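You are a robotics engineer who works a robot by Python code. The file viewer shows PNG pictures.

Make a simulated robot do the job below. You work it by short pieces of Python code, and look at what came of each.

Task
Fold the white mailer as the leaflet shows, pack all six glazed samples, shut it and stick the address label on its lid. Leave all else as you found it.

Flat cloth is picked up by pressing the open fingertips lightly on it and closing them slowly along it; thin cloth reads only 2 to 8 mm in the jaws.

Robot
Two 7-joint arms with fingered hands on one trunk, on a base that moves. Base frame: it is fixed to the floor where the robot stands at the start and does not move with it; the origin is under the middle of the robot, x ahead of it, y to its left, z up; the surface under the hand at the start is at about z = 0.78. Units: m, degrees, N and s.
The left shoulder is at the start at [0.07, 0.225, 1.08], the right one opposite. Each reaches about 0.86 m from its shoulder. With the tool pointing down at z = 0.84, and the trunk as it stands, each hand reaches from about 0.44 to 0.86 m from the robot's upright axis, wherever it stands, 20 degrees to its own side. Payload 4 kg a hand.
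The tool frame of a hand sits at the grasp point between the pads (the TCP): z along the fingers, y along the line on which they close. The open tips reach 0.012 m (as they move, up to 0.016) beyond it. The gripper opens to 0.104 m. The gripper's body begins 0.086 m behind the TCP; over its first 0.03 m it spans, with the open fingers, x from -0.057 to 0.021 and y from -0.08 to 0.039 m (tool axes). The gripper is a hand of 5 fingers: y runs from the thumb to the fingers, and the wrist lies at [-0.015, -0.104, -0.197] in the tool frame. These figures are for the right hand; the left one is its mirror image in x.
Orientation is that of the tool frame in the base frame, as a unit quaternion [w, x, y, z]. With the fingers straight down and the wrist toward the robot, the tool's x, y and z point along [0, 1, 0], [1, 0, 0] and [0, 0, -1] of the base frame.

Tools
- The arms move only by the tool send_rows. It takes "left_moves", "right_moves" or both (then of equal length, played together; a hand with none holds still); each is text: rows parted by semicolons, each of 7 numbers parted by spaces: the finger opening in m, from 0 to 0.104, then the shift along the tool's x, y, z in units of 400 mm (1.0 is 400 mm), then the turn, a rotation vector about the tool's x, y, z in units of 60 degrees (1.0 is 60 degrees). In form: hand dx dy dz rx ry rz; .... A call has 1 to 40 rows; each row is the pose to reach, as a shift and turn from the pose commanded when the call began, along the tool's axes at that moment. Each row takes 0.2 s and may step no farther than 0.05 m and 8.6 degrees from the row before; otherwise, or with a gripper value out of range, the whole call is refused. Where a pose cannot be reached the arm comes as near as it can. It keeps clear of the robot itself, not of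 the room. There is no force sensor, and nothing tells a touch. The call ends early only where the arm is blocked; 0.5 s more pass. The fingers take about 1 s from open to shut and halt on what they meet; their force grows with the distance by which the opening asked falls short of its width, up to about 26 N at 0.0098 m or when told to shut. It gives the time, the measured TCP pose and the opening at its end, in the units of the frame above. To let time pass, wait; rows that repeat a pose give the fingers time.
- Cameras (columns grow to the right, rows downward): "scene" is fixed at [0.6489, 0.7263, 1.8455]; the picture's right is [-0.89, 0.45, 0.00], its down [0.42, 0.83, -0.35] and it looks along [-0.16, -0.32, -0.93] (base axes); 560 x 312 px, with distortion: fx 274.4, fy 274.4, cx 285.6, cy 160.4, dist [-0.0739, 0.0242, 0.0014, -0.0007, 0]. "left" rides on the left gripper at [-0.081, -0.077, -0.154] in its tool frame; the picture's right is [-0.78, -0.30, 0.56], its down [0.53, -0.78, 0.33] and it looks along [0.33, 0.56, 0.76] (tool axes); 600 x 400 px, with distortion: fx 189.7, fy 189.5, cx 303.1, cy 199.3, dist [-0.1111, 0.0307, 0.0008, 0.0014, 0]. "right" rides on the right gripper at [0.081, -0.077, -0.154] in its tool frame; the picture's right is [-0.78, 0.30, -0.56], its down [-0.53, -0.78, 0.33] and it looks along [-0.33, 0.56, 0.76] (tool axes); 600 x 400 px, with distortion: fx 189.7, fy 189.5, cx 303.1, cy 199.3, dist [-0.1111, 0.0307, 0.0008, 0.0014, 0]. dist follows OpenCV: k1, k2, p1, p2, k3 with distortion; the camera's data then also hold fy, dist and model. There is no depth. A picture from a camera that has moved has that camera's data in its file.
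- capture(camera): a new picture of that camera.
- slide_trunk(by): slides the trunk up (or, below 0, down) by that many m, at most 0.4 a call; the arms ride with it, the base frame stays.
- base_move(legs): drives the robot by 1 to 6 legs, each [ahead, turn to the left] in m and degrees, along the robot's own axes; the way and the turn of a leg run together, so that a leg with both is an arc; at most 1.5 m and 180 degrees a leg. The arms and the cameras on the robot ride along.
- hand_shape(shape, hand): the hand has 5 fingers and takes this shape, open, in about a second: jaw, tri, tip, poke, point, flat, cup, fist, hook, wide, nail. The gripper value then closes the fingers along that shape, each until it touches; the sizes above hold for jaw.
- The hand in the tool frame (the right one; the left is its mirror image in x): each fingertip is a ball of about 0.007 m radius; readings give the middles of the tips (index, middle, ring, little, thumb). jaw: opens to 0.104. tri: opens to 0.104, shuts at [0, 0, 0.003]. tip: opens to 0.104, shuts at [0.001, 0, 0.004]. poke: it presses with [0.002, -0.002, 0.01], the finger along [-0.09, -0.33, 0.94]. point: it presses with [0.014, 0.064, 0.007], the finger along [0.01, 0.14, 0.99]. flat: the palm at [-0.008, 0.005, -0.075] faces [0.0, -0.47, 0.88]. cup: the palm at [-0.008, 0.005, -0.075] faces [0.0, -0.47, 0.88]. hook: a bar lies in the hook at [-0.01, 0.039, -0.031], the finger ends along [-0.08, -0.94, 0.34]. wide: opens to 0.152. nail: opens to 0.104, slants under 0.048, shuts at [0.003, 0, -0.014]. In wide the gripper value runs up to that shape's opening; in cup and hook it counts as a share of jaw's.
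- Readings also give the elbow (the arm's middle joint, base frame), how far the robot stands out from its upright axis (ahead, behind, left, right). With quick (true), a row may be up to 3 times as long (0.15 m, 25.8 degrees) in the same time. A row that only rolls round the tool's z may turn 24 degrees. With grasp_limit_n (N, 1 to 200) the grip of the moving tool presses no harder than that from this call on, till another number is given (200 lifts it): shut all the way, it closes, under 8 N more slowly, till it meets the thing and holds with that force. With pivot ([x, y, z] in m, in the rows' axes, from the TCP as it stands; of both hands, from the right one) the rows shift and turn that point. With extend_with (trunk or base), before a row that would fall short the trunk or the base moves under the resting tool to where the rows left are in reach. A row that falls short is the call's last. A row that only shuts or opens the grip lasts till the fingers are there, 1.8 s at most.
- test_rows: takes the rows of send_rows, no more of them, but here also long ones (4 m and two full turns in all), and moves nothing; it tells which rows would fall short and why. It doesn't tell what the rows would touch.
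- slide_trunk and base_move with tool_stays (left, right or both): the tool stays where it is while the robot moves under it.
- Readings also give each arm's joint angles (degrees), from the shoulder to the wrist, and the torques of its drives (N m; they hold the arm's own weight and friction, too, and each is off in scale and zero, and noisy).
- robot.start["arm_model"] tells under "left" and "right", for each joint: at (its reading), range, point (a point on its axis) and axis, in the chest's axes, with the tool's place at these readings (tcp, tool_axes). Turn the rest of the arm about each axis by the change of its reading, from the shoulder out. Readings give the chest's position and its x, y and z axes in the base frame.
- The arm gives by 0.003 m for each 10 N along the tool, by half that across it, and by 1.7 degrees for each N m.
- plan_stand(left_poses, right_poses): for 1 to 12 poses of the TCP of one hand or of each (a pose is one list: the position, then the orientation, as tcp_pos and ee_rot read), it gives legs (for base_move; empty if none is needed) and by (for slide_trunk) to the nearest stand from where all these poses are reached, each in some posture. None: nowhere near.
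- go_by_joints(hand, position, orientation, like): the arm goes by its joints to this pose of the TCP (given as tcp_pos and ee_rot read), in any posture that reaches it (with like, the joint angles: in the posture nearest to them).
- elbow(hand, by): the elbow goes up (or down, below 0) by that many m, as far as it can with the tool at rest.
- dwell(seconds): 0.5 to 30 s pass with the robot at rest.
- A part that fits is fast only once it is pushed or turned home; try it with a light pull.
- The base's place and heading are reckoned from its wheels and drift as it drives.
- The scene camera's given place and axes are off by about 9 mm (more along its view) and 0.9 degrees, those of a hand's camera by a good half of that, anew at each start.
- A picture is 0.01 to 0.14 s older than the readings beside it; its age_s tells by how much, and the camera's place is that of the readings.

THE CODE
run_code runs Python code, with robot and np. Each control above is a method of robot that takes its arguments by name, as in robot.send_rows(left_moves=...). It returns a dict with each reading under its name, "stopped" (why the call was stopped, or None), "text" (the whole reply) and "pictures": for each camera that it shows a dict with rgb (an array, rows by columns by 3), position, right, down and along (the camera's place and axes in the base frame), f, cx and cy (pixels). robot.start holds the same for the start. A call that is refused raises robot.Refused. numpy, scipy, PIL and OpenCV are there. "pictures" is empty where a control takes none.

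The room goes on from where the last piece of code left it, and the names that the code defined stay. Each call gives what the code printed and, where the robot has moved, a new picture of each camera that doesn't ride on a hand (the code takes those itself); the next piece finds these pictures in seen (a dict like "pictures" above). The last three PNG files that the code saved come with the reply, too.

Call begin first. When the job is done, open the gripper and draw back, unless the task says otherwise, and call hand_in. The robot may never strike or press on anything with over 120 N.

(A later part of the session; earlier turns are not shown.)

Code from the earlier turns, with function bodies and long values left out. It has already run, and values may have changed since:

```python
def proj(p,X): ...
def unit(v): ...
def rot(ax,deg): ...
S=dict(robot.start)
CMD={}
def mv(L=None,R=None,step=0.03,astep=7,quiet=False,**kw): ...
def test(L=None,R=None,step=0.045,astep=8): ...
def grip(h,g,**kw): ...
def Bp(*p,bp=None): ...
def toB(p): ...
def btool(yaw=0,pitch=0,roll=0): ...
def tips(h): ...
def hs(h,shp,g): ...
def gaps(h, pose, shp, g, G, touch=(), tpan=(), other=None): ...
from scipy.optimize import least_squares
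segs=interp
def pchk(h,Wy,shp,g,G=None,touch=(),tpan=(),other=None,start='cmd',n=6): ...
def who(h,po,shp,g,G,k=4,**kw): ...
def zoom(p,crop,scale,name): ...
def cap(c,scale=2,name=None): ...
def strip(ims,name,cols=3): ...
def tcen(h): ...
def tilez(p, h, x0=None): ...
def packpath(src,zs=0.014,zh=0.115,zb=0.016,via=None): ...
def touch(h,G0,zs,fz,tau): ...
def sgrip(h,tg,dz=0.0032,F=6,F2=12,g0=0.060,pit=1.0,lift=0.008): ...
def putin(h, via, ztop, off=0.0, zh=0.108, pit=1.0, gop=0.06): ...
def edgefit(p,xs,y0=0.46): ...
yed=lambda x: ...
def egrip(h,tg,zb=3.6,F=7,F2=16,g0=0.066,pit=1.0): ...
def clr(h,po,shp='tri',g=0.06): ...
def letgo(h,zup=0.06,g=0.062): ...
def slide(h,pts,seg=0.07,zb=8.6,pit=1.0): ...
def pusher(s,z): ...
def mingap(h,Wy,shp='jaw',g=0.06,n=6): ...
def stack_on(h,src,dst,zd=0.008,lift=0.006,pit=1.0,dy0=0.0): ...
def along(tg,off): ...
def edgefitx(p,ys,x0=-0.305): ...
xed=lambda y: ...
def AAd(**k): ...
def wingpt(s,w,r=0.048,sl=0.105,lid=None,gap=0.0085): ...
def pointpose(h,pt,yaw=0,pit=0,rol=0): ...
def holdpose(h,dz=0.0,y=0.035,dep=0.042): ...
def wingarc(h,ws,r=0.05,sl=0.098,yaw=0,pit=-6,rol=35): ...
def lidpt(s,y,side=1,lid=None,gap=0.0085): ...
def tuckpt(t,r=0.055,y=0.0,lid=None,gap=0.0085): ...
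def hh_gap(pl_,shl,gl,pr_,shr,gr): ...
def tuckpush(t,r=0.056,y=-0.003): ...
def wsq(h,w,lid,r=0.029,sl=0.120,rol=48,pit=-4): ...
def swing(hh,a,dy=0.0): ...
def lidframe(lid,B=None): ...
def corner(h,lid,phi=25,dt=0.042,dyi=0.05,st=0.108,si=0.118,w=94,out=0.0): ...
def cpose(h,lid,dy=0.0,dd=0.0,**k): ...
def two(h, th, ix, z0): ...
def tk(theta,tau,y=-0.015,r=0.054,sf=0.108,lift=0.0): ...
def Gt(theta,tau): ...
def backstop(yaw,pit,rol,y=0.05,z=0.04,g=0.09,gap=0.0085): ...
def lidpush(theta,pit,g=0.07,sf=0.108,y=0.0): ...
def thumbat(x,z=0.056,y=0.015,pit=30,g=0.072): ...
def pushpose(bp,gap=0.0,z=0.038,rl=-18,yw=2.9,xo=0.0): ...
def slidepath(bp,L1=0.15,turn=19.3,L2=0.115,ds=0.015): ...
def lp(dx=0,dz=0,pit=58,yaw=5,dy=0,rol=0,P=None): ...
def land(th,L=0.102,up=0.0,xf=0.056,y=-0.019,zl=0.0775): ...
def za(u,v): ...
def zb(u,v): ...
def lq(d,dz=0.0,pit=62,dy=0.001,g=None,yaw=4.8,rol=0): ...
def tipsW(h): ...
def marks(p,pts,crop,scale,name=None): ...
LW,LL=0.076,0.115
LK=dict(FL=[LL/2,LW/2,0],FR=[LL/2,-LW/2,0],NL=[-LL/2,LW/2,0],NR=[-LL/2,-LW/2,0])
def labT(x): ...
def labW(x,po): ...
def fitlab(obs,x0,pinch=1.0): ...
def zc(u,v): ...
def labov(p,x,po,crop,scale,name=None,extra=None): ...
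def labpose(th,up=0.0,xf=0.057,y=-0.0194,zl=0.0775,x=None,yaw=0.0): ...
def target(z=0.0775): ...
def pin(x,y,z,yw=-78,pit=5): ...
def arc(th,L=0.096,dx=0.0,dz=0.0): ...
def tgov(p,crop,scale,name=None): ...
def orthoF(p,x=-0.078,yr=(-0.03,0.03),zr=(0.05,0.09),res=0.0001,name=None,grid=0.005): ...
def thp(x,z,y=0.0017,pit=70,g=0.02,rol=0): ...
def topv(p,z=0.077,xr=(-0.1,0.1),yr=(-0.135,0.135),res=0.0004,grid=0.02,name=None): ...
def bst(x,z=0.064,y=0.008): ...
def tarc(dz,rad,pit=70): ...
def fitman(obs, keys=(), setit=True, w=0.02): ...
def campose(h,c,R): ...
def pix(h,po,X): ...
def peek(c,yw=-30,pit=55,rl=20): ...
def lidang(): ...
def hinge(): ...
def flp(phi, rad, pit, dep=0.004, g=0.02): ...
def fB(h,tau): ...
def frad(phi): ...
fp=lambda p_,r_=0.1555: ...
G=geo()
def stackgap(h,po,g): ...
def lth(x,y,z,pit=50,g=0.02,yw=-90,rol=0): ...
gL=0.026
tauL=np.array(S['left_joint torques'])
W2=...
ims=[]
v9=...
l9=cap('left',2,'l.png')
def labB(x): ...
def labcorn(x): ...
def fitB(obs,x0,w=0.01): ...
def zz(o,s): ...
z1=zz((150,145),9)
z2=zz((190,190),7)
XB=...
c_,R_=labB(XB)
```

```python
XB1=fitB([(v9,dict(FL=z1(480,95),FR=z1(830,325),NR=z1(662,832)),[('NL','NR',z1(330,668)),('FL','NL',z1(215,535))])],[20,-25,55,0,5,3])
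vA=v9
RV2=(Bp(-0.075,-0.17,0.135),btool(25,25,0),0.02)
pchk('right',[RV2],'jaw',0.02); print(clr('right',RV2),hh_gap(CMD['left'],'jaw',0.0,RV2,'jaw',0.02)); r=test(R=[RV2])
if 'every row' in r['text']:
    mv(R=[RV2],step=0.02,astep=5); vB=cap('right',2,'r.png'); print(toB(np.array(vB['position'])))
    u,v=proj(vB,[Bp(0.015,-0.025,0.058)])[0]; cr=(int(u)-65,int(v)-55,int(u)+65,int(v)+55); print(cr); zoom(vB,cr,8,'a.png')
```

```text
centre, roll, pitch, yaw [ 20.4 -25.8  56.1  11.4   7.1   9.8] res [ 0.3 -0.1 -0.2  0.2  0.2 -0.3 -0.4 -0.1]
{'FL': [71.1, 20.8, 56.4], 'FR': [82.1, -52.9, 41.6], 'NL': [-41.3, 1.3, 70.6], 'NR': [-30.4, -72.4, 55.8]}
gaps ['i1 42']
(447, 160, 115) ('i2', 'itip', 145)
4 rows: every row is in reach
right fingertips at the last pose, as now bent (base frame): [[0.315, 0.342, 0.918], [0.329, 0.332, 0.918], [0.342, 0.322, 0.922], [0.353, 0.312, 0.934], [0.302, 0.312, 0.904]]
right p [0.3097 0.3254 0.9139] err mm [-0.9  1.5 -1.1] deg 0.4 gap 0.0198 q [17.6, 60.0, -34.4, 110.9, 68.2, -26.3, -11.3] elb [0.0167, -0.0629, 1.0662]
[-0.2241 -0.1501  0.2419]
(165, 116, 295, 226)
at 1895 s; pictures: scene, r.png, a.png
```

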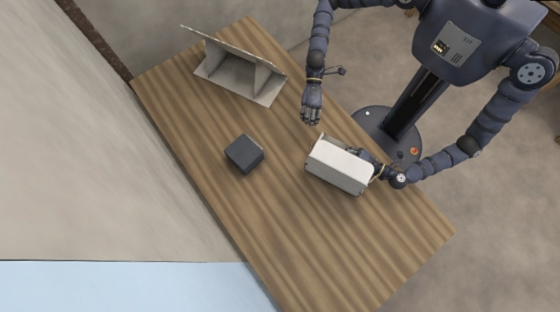

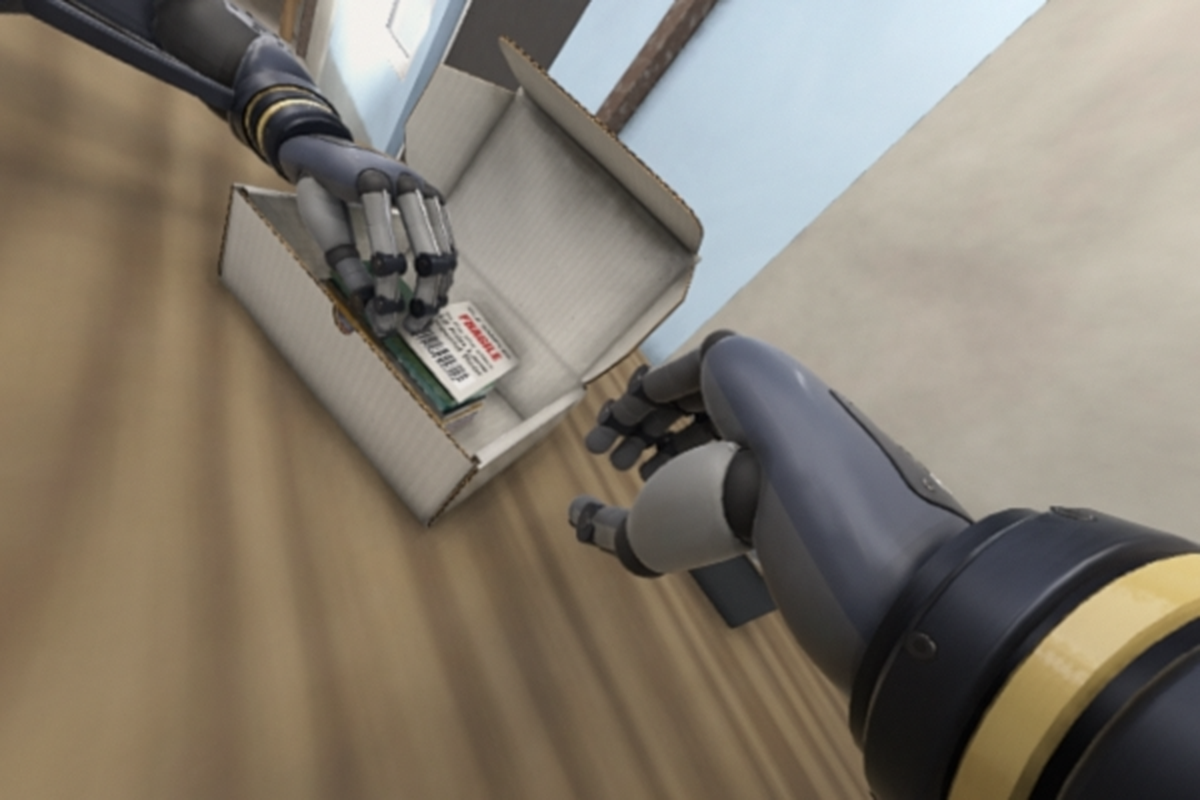

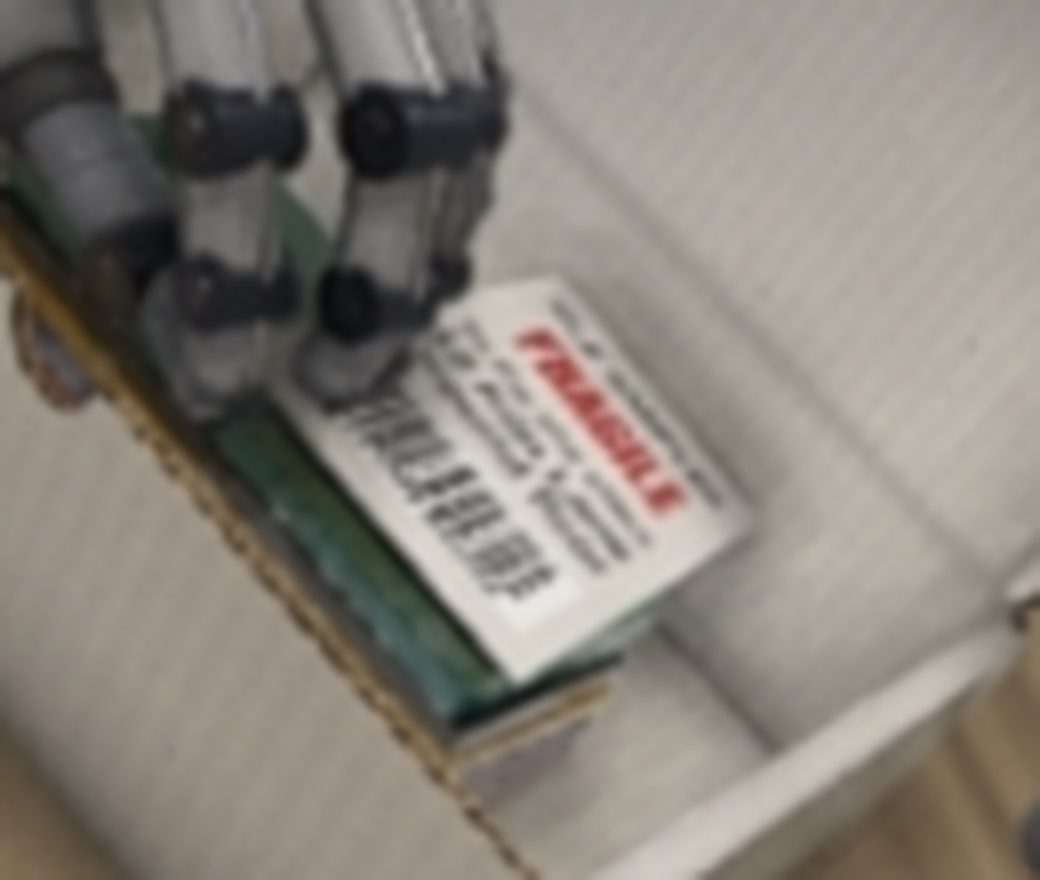

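```python
def crB(p,c=(0.015,-0.025,0.058),w=65,h=55,s=5):
    u,v=proj(p,[Bp(*c)])[0]; return zoom(p,(int(u)-w,int(v)-h,int(u)+w,int(v)+h),s,None)
ims=[]
for w in ([lth(-0.0395,0.001,0.062,52,0.006),lth(-0.038,0.001,0.063,52,0.014),lth(-0.037,0.001,0.063,52,0.024)],[lth(-0.030,0.001,0.066,52,0.024)]):
    mv(L=w,step=0.002,quiet=True); print(tips('left')[[0,1,2,4]].round(1).tolist(),fB('left',tauL).round(1))
    vB=cap('right',2,'r.png'); ims.append(crB(vB))
strip(ims,'a.png'); l9=cap('left',2,'l.png')
```

```text
[[-45.3, -22.9, 91.5], [-28.7, -23.1, 91.5], [-12.2, -20.4, 93.6], [-38.7, 0.1, 62.3]] [1.1 1.3 0.1]
[[-37.8, -23.1, 94.9], [-21.2, -23.3, 94.9], [-4.8, -20.5, 96.9], [-31.3, -0.1, 65.7]] [ 1.1  2.3 -0.2]
at 1899 s; pictures: scene, r.png, a.png, l.png
```

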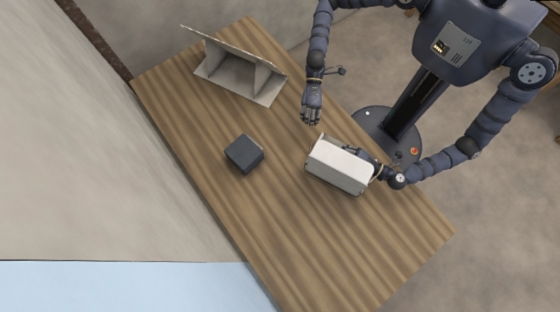

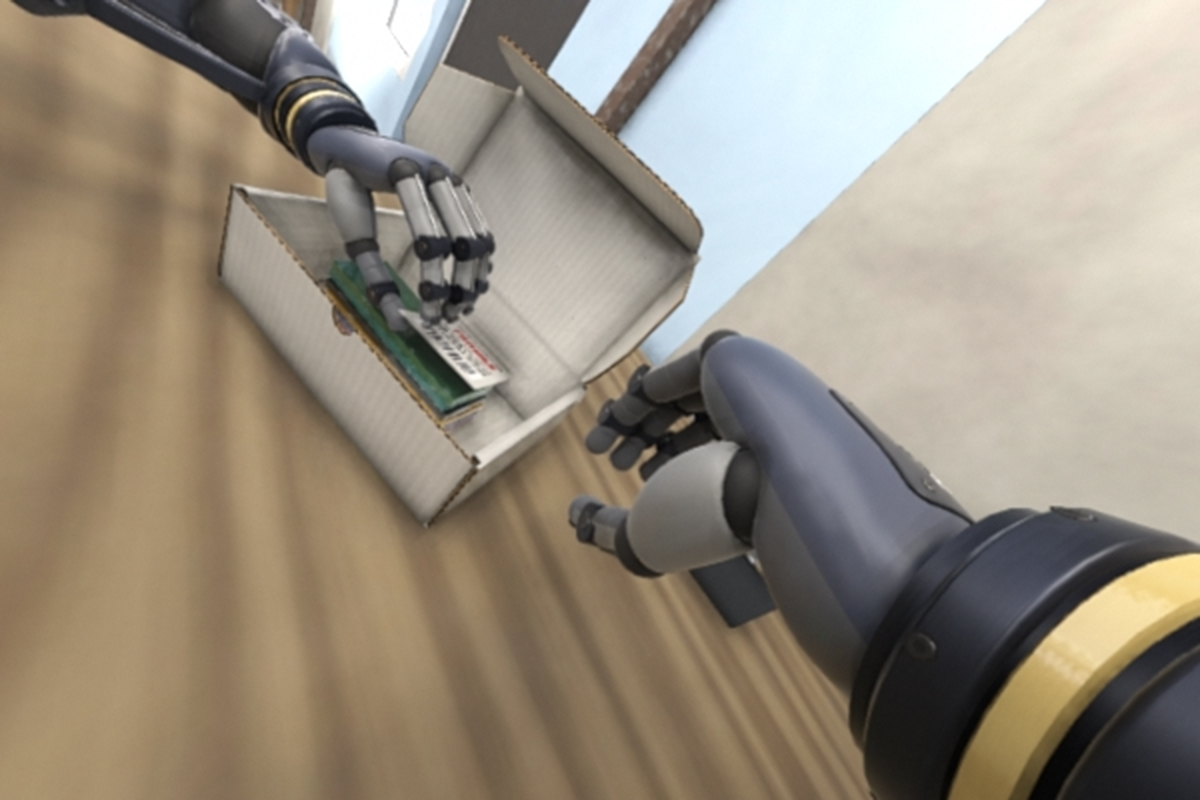

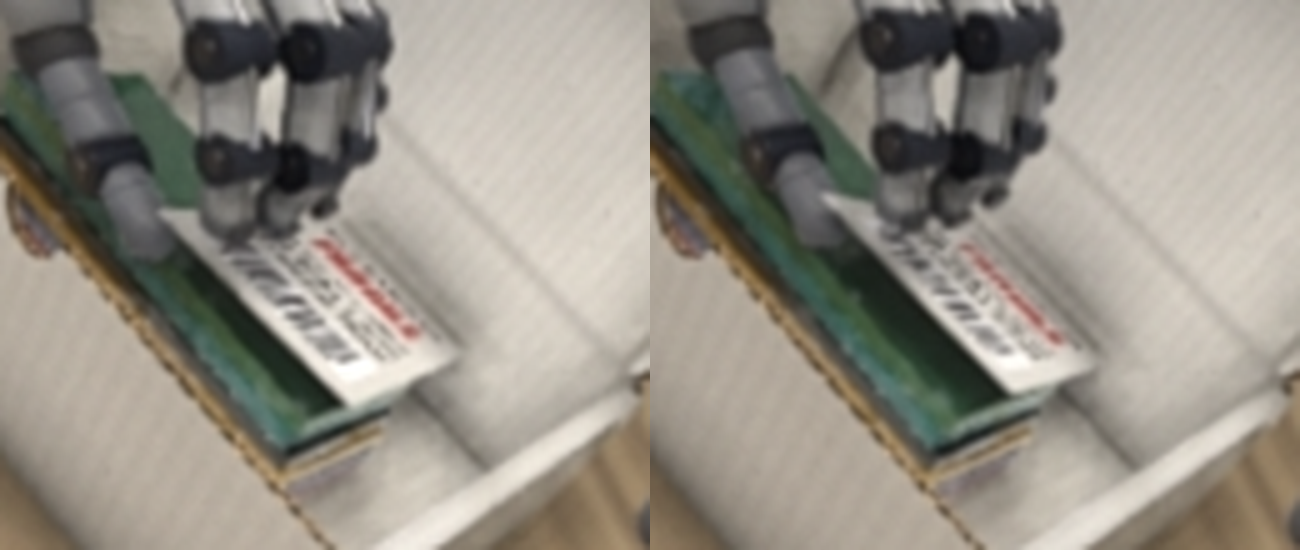

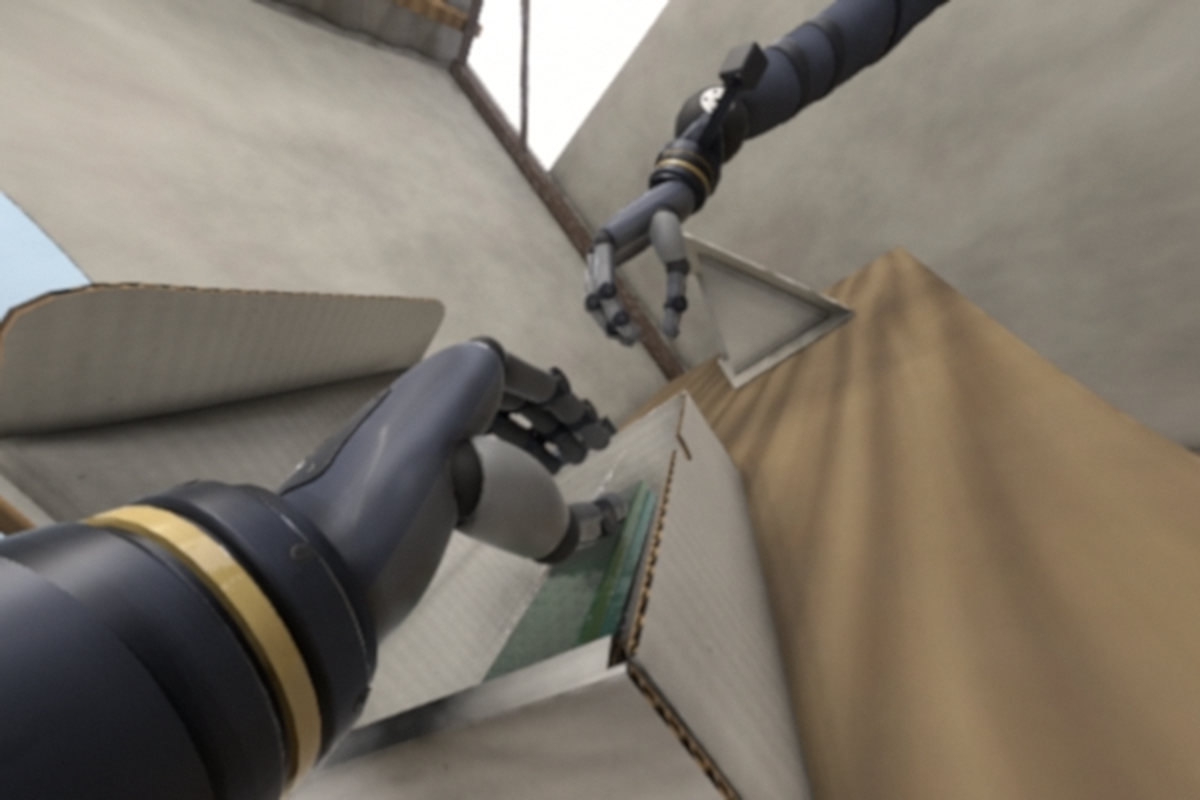

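```python
W3=[lth(-0.025,-0.004,0.070,52,0.026),lth(-0.019,-0.007,0.074,52,0.026)]
print([who('left',w[:2],'jaw',w[2],G,k=3) for w in W3])
ims=[]
for w in W3:
    if gaps('left',w[:2],'jaw',w[2],G).min()<0.002: print('too near'); break
    mv(L=[w],step=0.002,quiet=True); print(tips('left')[[0,1,2,4]].round(1).tolist(),fB('left',tauL).round(1))
    vB=cap('right',2,'r.png'); ims.append(crB(vB))
strip(ims,'a.png'); l9=cap('left',2,'l.png')
```

```text
[{'flange': 12, 'palm': 15, 't1': 36}, {'flange': 4, 'palm': 10, 'wrist': 38}]
[[-32.4, -30.5, 99.3], [-14.6, -31.2, 99.2], [2.4, -27.1, 102.0], [-26.2, -4.2, 67.4]] [0.8 3.4 0.3]
[[-26.7, -33.3, 104.9], [-8.9, -33.9, 104.8], [8.2, -30.0, 107.5], [-20.5, -6.8, 73.0]] [1.2 3.1 0.1]
at 1901 s; pictures: scene, r.png, a.png, l.png
```

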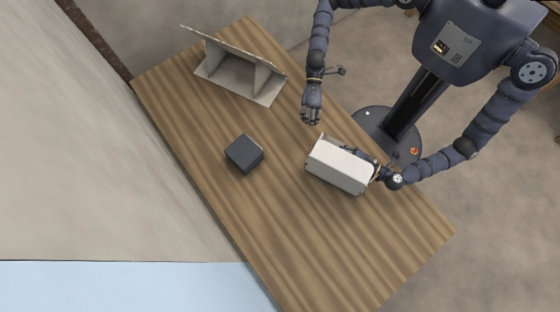

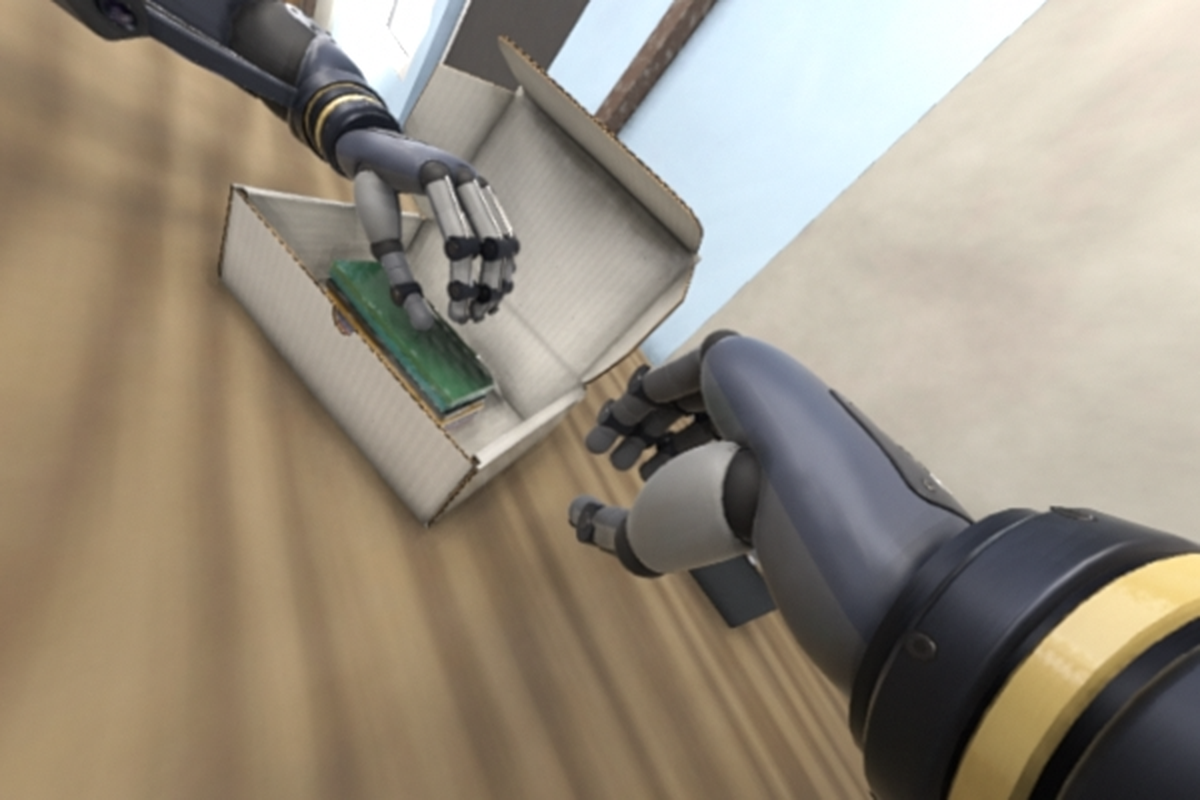

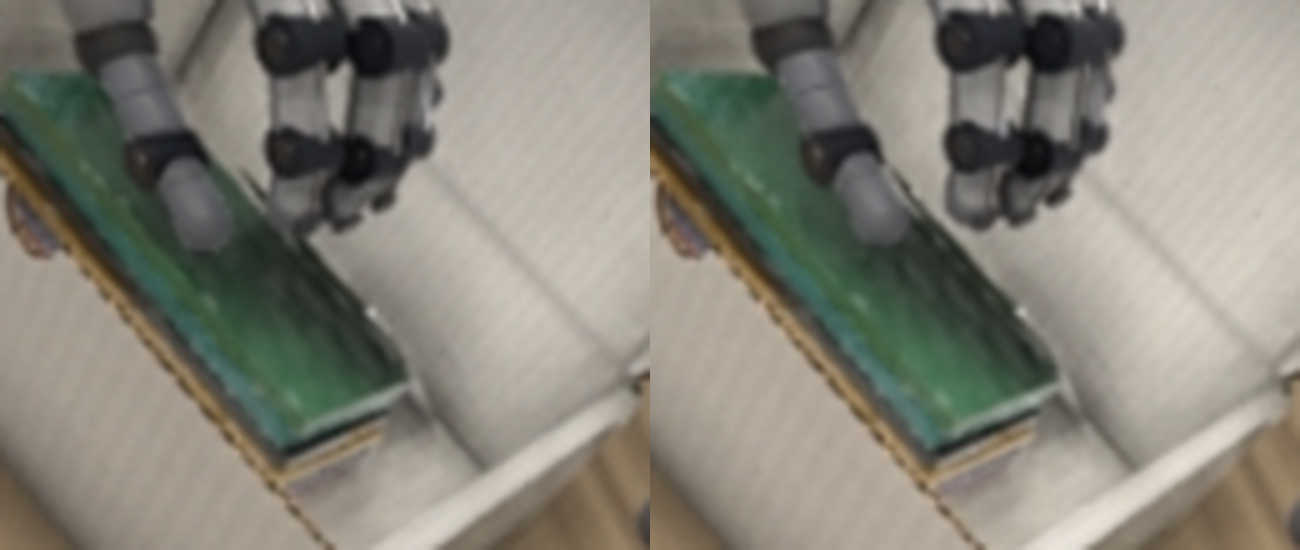

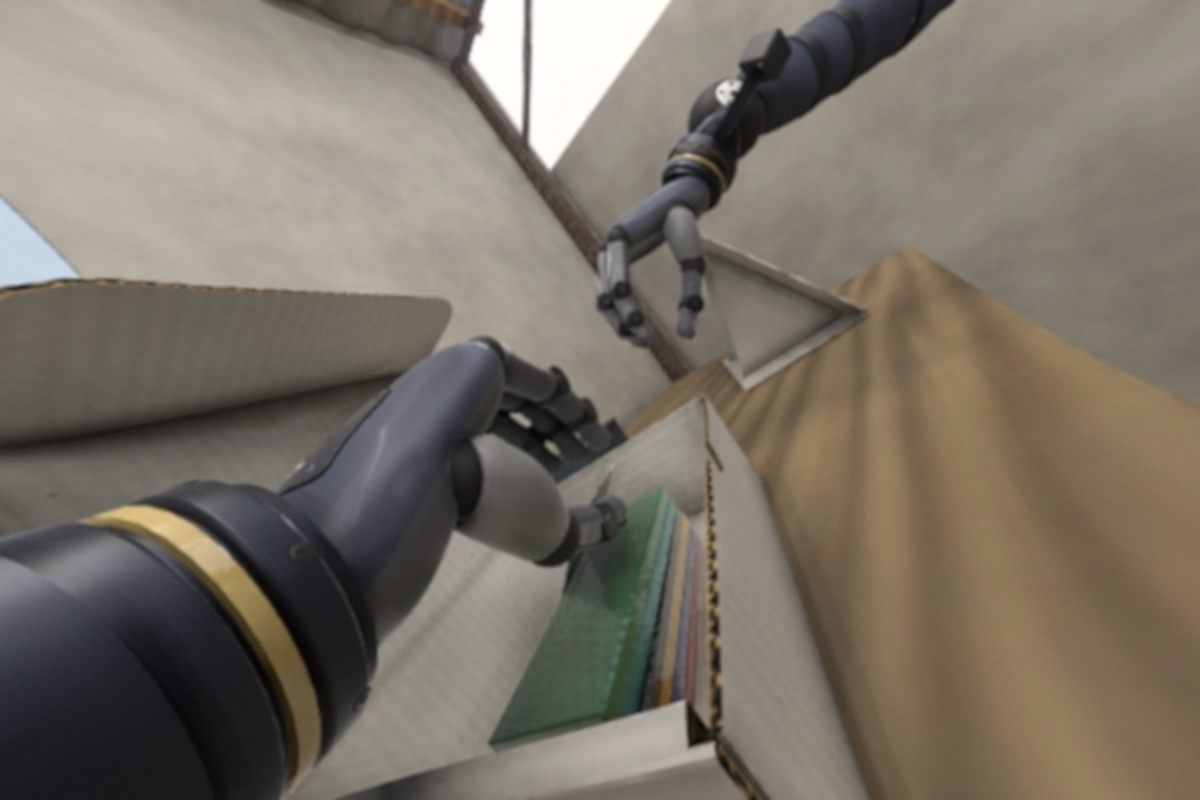

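```python
LOB2=(Bp(-0.06,0.165,0.17),btool(-70,15,0),0.026)
Wl=[lth(-0.04,0.003,0.078,50,0.026),lth(-0.045,0.04,0.125,42,0.026),LOB2]
pchk('left',Wl,'jaw',0.026)
RV3=(Bp(-0.03,-0.11,0.17),btool(0,0,0),0.02); pchk('right',[RV3],'jaw',0.02)
r=test(L=Wl,R=[RV3])
if 'every row' in r['text']:
    mv(L=Wl[:1],step=0.005,quiet=True); mv(L=Wl[1:],step=0.015,astep=4)
    vB=cap('right',2,'r0.png')
    mv(R=[(Bp(-0.06,-0.13,0.19),btool(5,10,0),0.02),RV3],step=0.02,astep=5)
    vC=cap('right',2,'r.png'); lC=cap('left',2,'l.png')
    for p in (vC,lC):
        u,v=proj(p,[Bp(0.02,-0.025,0.05)])[0]; print(int(u)-55,int(v)-55)
    strip([crB(vC,(0.02,-0.025,0.05),55,55,6),crB(lC,(0.02,-0.025,0.05),55,55,6)],'a.png')
```

```text
gaps ['flange 7', 'palm 21', 'palm 33']
gaps ['i1 14']
12 rows: every row is in reach
left fingertips at the last pose, as now bent (base frame): [[0.159, 0.6, 0.951], [0.17, 0.613, 0.951], [0.18, 0.627, 0.954], [0.188, 0.64, 0.967], [0.132, 0.629, 0.941]]
right fingertips at the last pose, as now bent (base frame): [[0.329, 0.413, 0.946], [0.337, 0.398, 0.946], [0.346, 0.384, 0.95], [0.356, 0.373, 0.962], [0.302, 0.389, 0.947]]
left p [0.1454 0.618  0.9496] err mm [-2.4  0.9 -0.4] deg 0.2 gap 0.0272 q [24.8, 49.0, -35.3, 124.9, 60.7, -55.6, -4.3] elb [-0.2201, 0.8782, 1.0337]
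right p [0.3156 0.3965 0.9496] err mm [-1.8 -2.1 -0.4] deg 0.1 gap 0.0198 q [39.8, 33.3, -39.5, 109.9, 34.3, -83.9, 30.8] elb [0.1047, 0.075, 1.0233]
166 137
259 129
at 1908 s; pictures: scene, r.png, l.png, a.png
```

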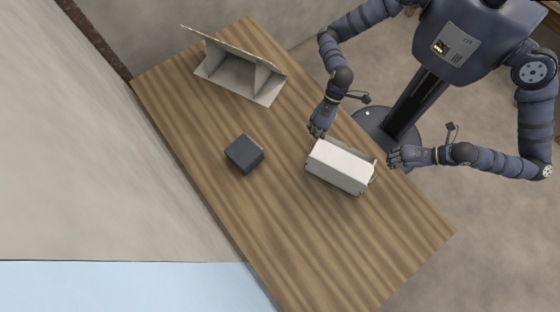

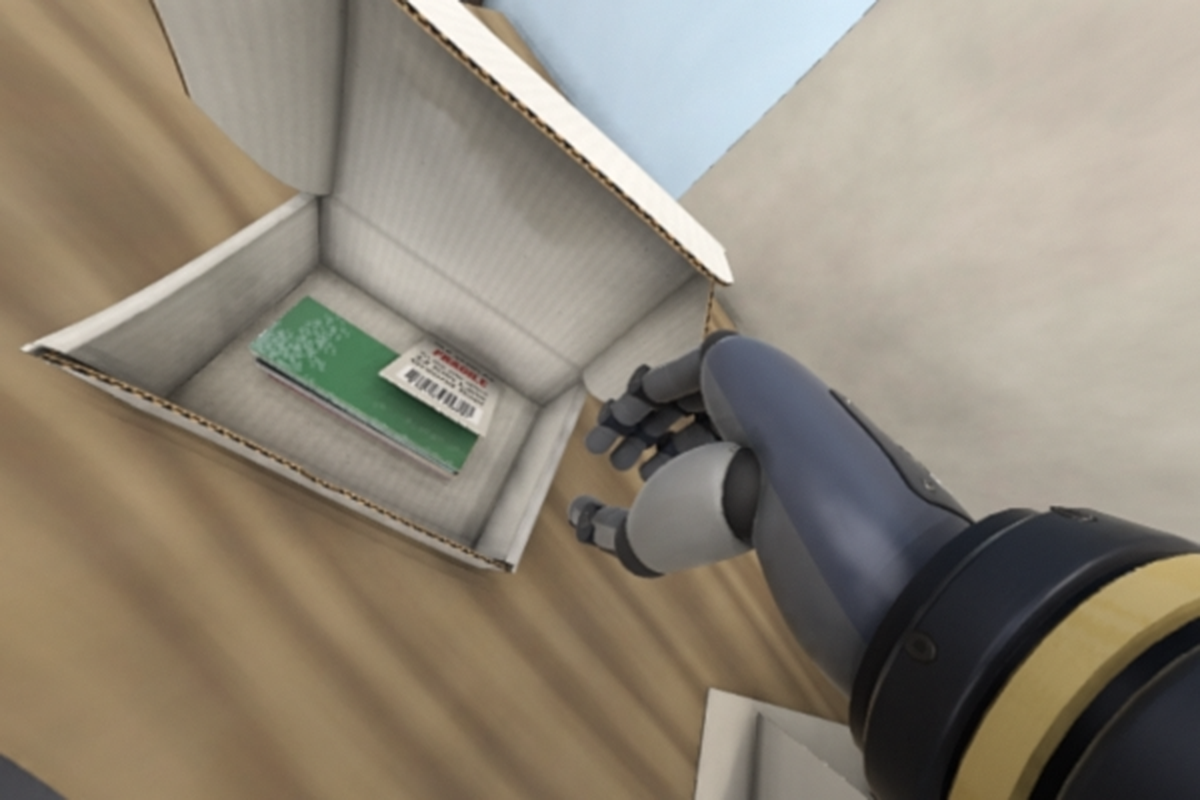

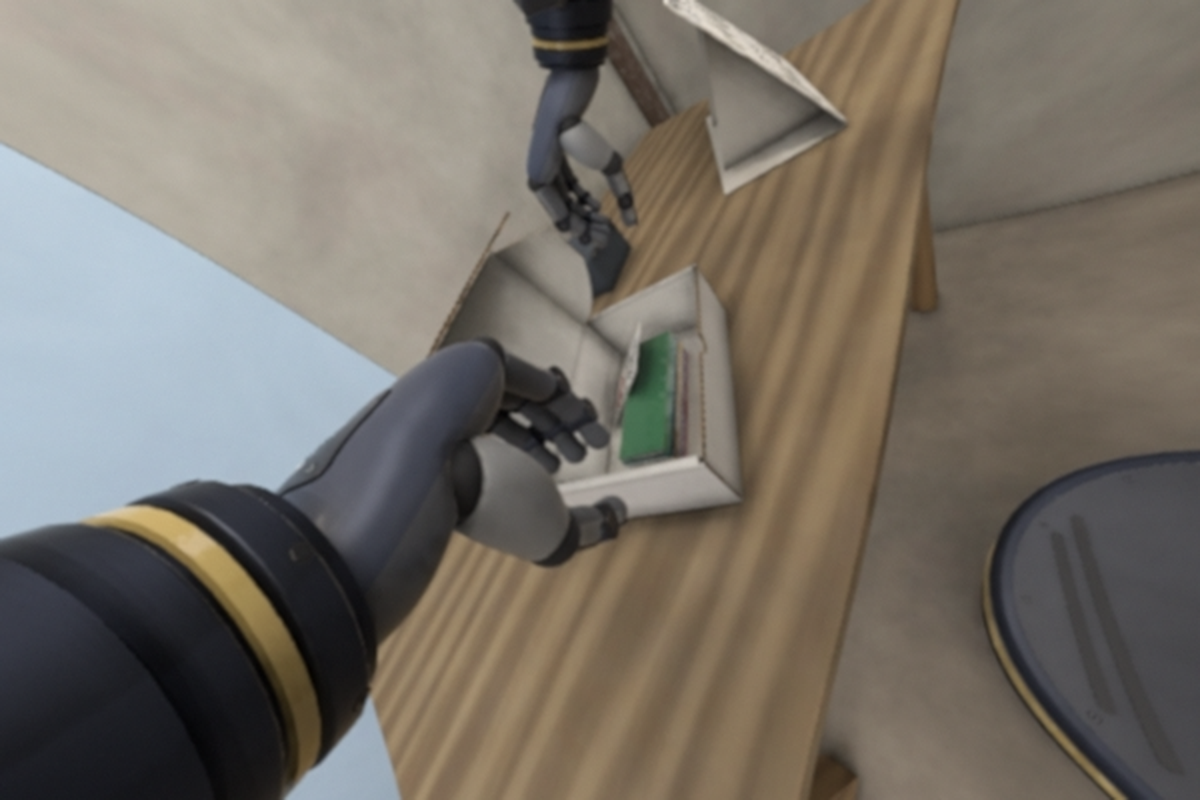

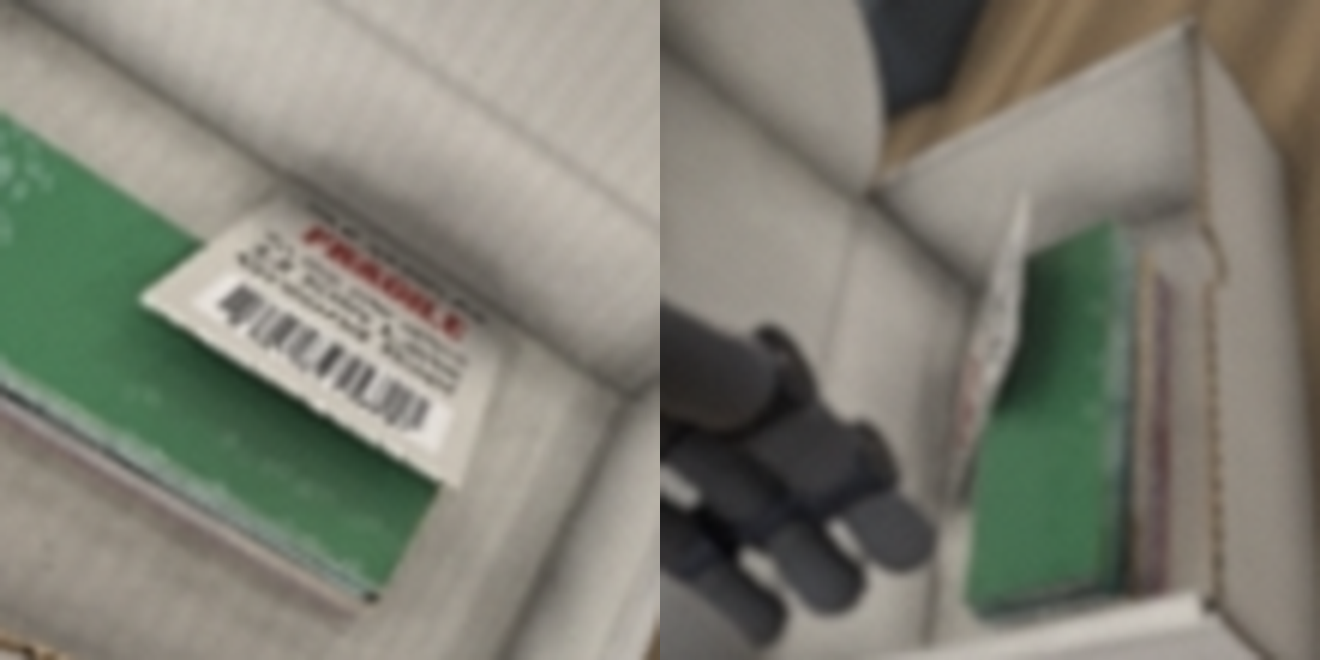

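```python
z1=zz((166,137),6); z2=zz((259,129),6)
XB=fitB([(vC,dict(NL=z1(138,299),NR=z1(459,492)),[('FL','NL',z1(205,245)),('FL','NL',z1(260,205)),('FR','NR',z1(490,405))]),(lC,dict(NR=z2(1028-660,192),NL=z2(1018-660,338)),[])],[33,-28,40,0,42,0])
c_,R_=labB(XB); K=labcorn(XB)
def rth(depth,off,pit,g,yo=0.002):
    # TCP at 'depth' from the near edge along the label, 'off' above its plane
    return (Bp(c_+R_@np.array([-LL/2+depth,yo,off])),btool(XB[5],pit,0),g)
def labgap(h,po,g):
    N_,C_,r_=hs(h,'jaw',g); q=toB(po[0]+C_@po[1].T)
    d=np.linalg.norm(np.maximum(np.abs(q-[-0.0035,0.0085,0.025])-[0.026,0.075,0.025],0),axis=1)-r_
    dl=np.linalg.norm(np.maximum(np.abs((q-c_)@R_)-[LL/2,LW/2,0.0005],0),axis=1)-r_
    return (N_[d.argmin()],round(d.min()*1000)),(N_[dl.argmin()],round(dl.min()*1000))
for pit in (45,50,55):
    for dep,g in ((-0.02,0.014),(0.008,0.014),(0.008,0.0)):
        po=rth(dep,0.0,pit,g); print(pit,dep,g,who('right',po[:2],'jaw',g,G,k=3),labgap('right',po,g))
```

```text
centre, roll, pitch, yaw [ 36.  -26.8  42.6   0.5  38.4   1. ] res [ 0.3  0.7 -0.1 -0.   0.3 -0.4 -0.4  0.  -1.  -0.9  0.9]
{'FL': [80.6, 12.0, 7.2], 'FR': [81.5, -64.0, 6.6], 'NL': [-9.5, 10.5, 78.6], 'NR': [-8.6, -65.5, 78.1]}
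45 -0.02 0.014 {'t1': 9, 't2': 18, 't0': 26} (('ttip', 22), ('itip', 12))
45 0.008 0.014 {'t1': 6, 't0': 7, 't2': 38} (('ttip', 5), ('itip', 6))
45 0.008 0.0 {'t0': 11, 't1': 13, 'ltip': 39} (('ttip', 10), ('itip', -1))
50 -0.02 0.014 {'t1': 5, 't2': 17, 't0': 21} (('ttip', 22), ('itip', 14))
50 0.008 0.014 {'t0': 1, 't1': 4, 't2': 38} (('ttip', 4), ('ltip', 5))
50 0.008 0.0 {'t0': 5, 't1': 10, 'ltip': 39} (('ttip', 9), ('itip', -1))
55 -0.02 0.014 {'t1': 1, 't0': 17, 't2': 18} (('ttip', 21), ('ttip', 14))
55 0.008 0.014 {'t0': -5, 't1': 3, 'palm': 34} (('ttip', 3), ('ltip', 5))
55 0.008 0.0 {'t0': -1, 't1': 8, 'palm': 34} (('ttip', 9), ('ttip', -1))
at 1908 s; pictures: none, as the robot has not moved
```

```python
gR=0.014
Wr=[(Bp(-0.07,-0.07,0.17),btool(0,25,0),gR),rth(-0.05,0.01,45,gR),rth(-0.016,0.0,45,gR)]
pchk('right',Wr,'jaw',gR); print(min(hh_gap(CMD['left'],'jaw',0.026,p,'jaw',gR)[2] for s in segs(Wr,4,CMD['right'][:2]) for p in s))
r=test(R=Wr+[rth(0.01,0,45,gR)])
if 'every row' in r['text']:
    mv(R=Wr[:2],step=0.015,astep=4); mv(R=Wr[2:],step=0.006); tauR=np.array(S['right_joint torques'])
    print(((tips('right')/1000-c_)@R_*1000).round(1))
    vC=cap('right',2,'r.png'); lC=cap('left',2,'l.png')
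    KP=np.array([Bp(K[k]) for k in ('FL','FR','NL','NR')])
    strip([marks(vC,KP,(215,170,365,300),4.5),marks(lC,KP,(270,110,400,240),4.5)],'a.png')
```

```text
gaps ['m1 24', 't2 27', 't1 8']
137
9 rows: every row is in reach
right fingertips at the last pose, as now bent (base frame): [[0.307, 0.499, 0.862], [0.316, 0.485, 0.862], [0.323, 0.469, 0.865], [0.325, 0.454, 0.875], [0.289, 0.48, 0.838]]
right p [0.2622 0.4623 0.896 ] err mm [-1.  -1.4 -1.2] deg 0.3 gap 0.012 q [1.4, 24.2, -37.4, 115.0, -37.5, -32.7, 57.2] elb [-0.0721, 0.0707, 0.9231]
right p [0.2781 0.4753 0.8695] err mm [-2.3  0.6  1.2] deg 0.3 gap 0.012 q [3.0, 20.9, -37.1, 107.3, -41.8, -28.3, 60.6] elb [-0.0666, 0.0914, 0.9182]
[[-69.7   9.8  12.7]
 [-70.3  -6.9  13. ]
 [-73.6 -24.3  13.1]
 [-85.4 -39.1  18.9]
 [-74.1   3.7 -15.3]]
at 1913 s; pictures: scene, r.png, l.png, a.png
```

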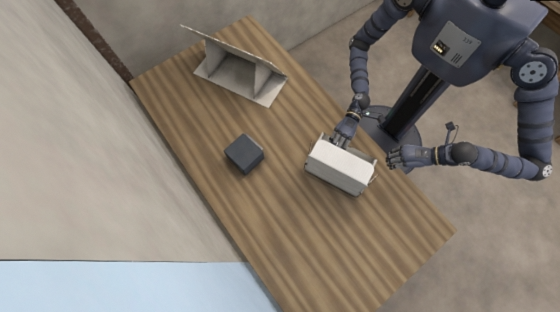

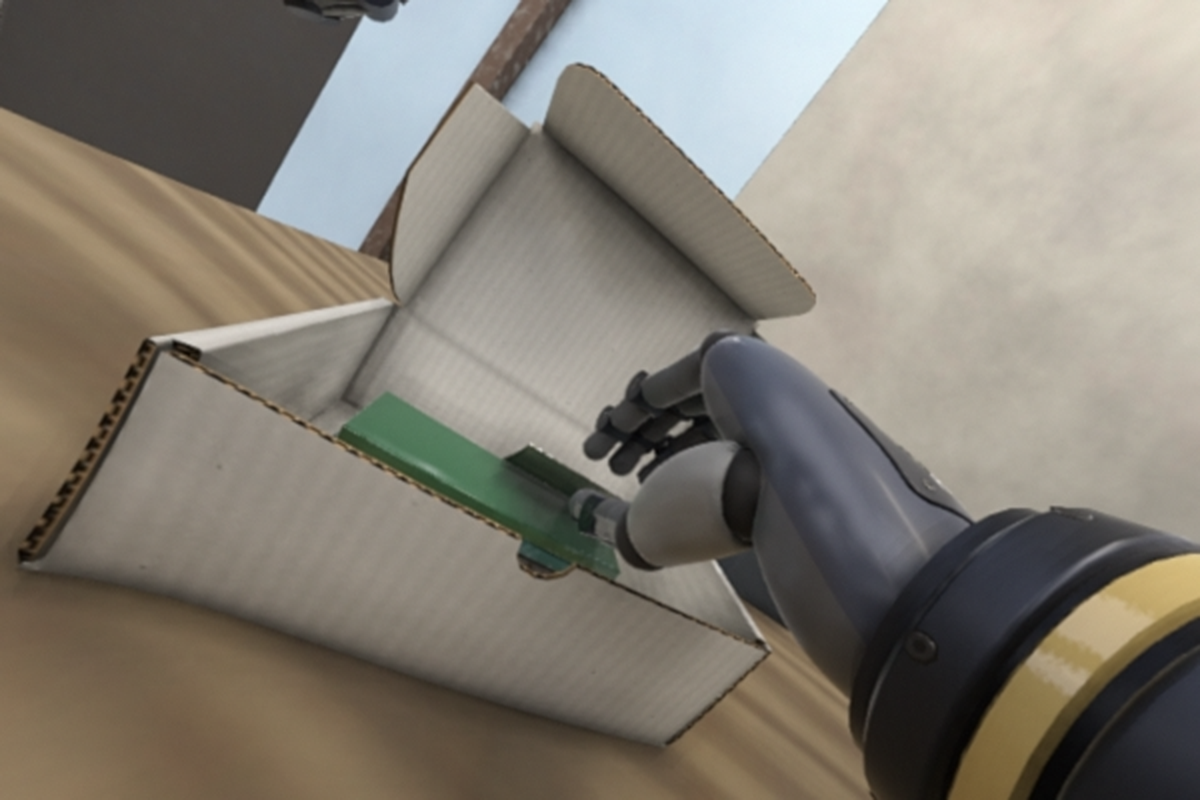

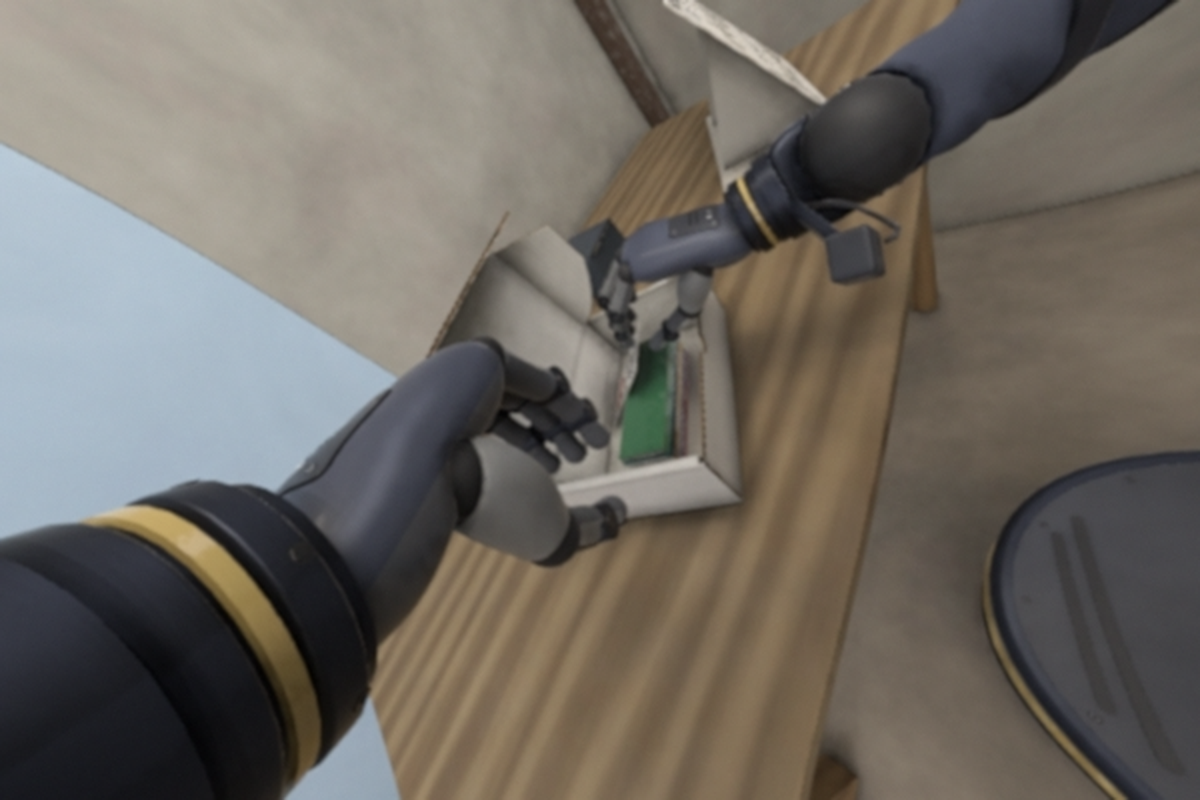

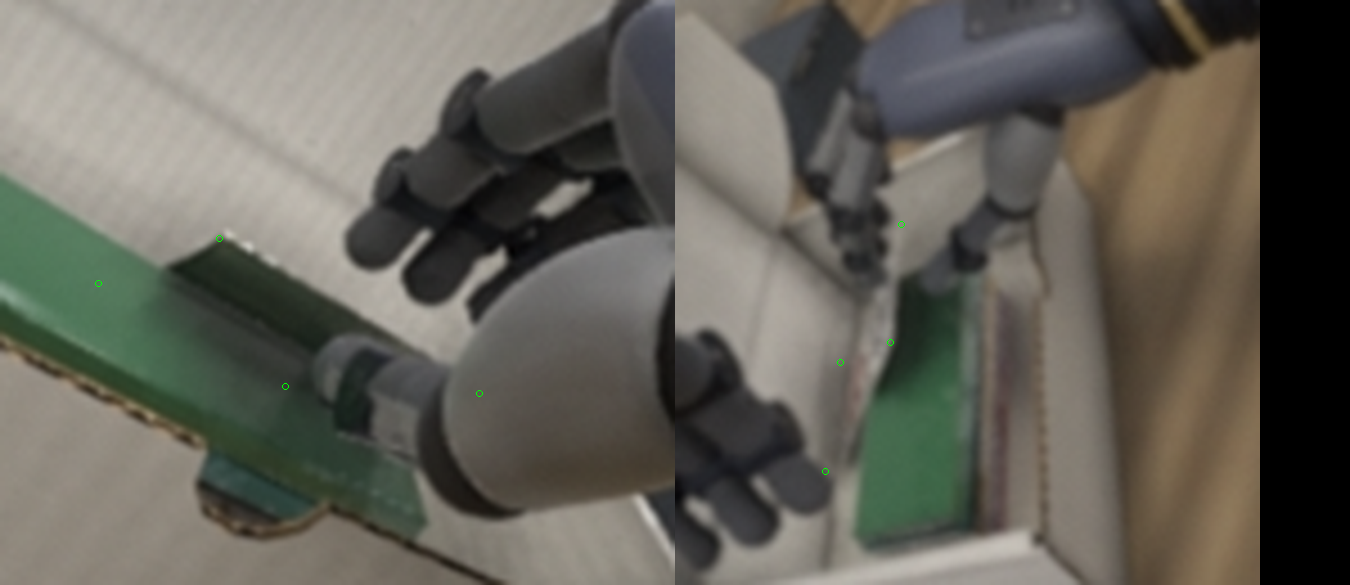

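```python
mv(R=[rth(0.011,0.0025,45.5,gR,yo=0.001)],step=0.004); print(((tips('right')/1000-c_)@R_*1000).round(1)[[0,1,2,4]].tolist(),fB('right',tauR).round(1))
ims=[zoom(cap('right',2,'r.png'),(215,170,365,300),4.5,None)]
grip('right',0.007,grasp_limit_n=9); grip('right',0.0); print(S['right_finger_gap'],np.round(np.array(S['right_fingertips'])*1000,1).tolist())
vC=cap('right',2,'r.png'); ims.append(zoom(vC,(215,170,365,300),4.5,None)); strip(ims,'a.png'); lC=cap('left',2,'l.png'); zoom(lC,(270,110,400,240),6,'l.png')
```

```text
right p [0.2984 0.4876 0.8537] err mm [-1.7  1.5  0.2] deg 0.3 gap 0.012 q [4.9, 17.7, -35.7, 100.6, -44.1, -23.8, 62.2] elb [-0.062, 0.1121, 0.9129]
[[-41.4, 9.2, 15.1], [-41.9, -7.5, 15.5], [-45.2, -24.9, 15.5], [-45.6, 3.2, -13.0]] [-1.  -0.4 -0.3]
0.0002 [[5.2, 5.5, 3.7], [-11.5, 4.6, 3.5], [-27.5, 4.4, 1.0], [-42.9, 3.0, -12.0], [-0.4, -6.3, 1.7]]
at 1916 s; pictures: scene, r.png, a.png, l.png
```

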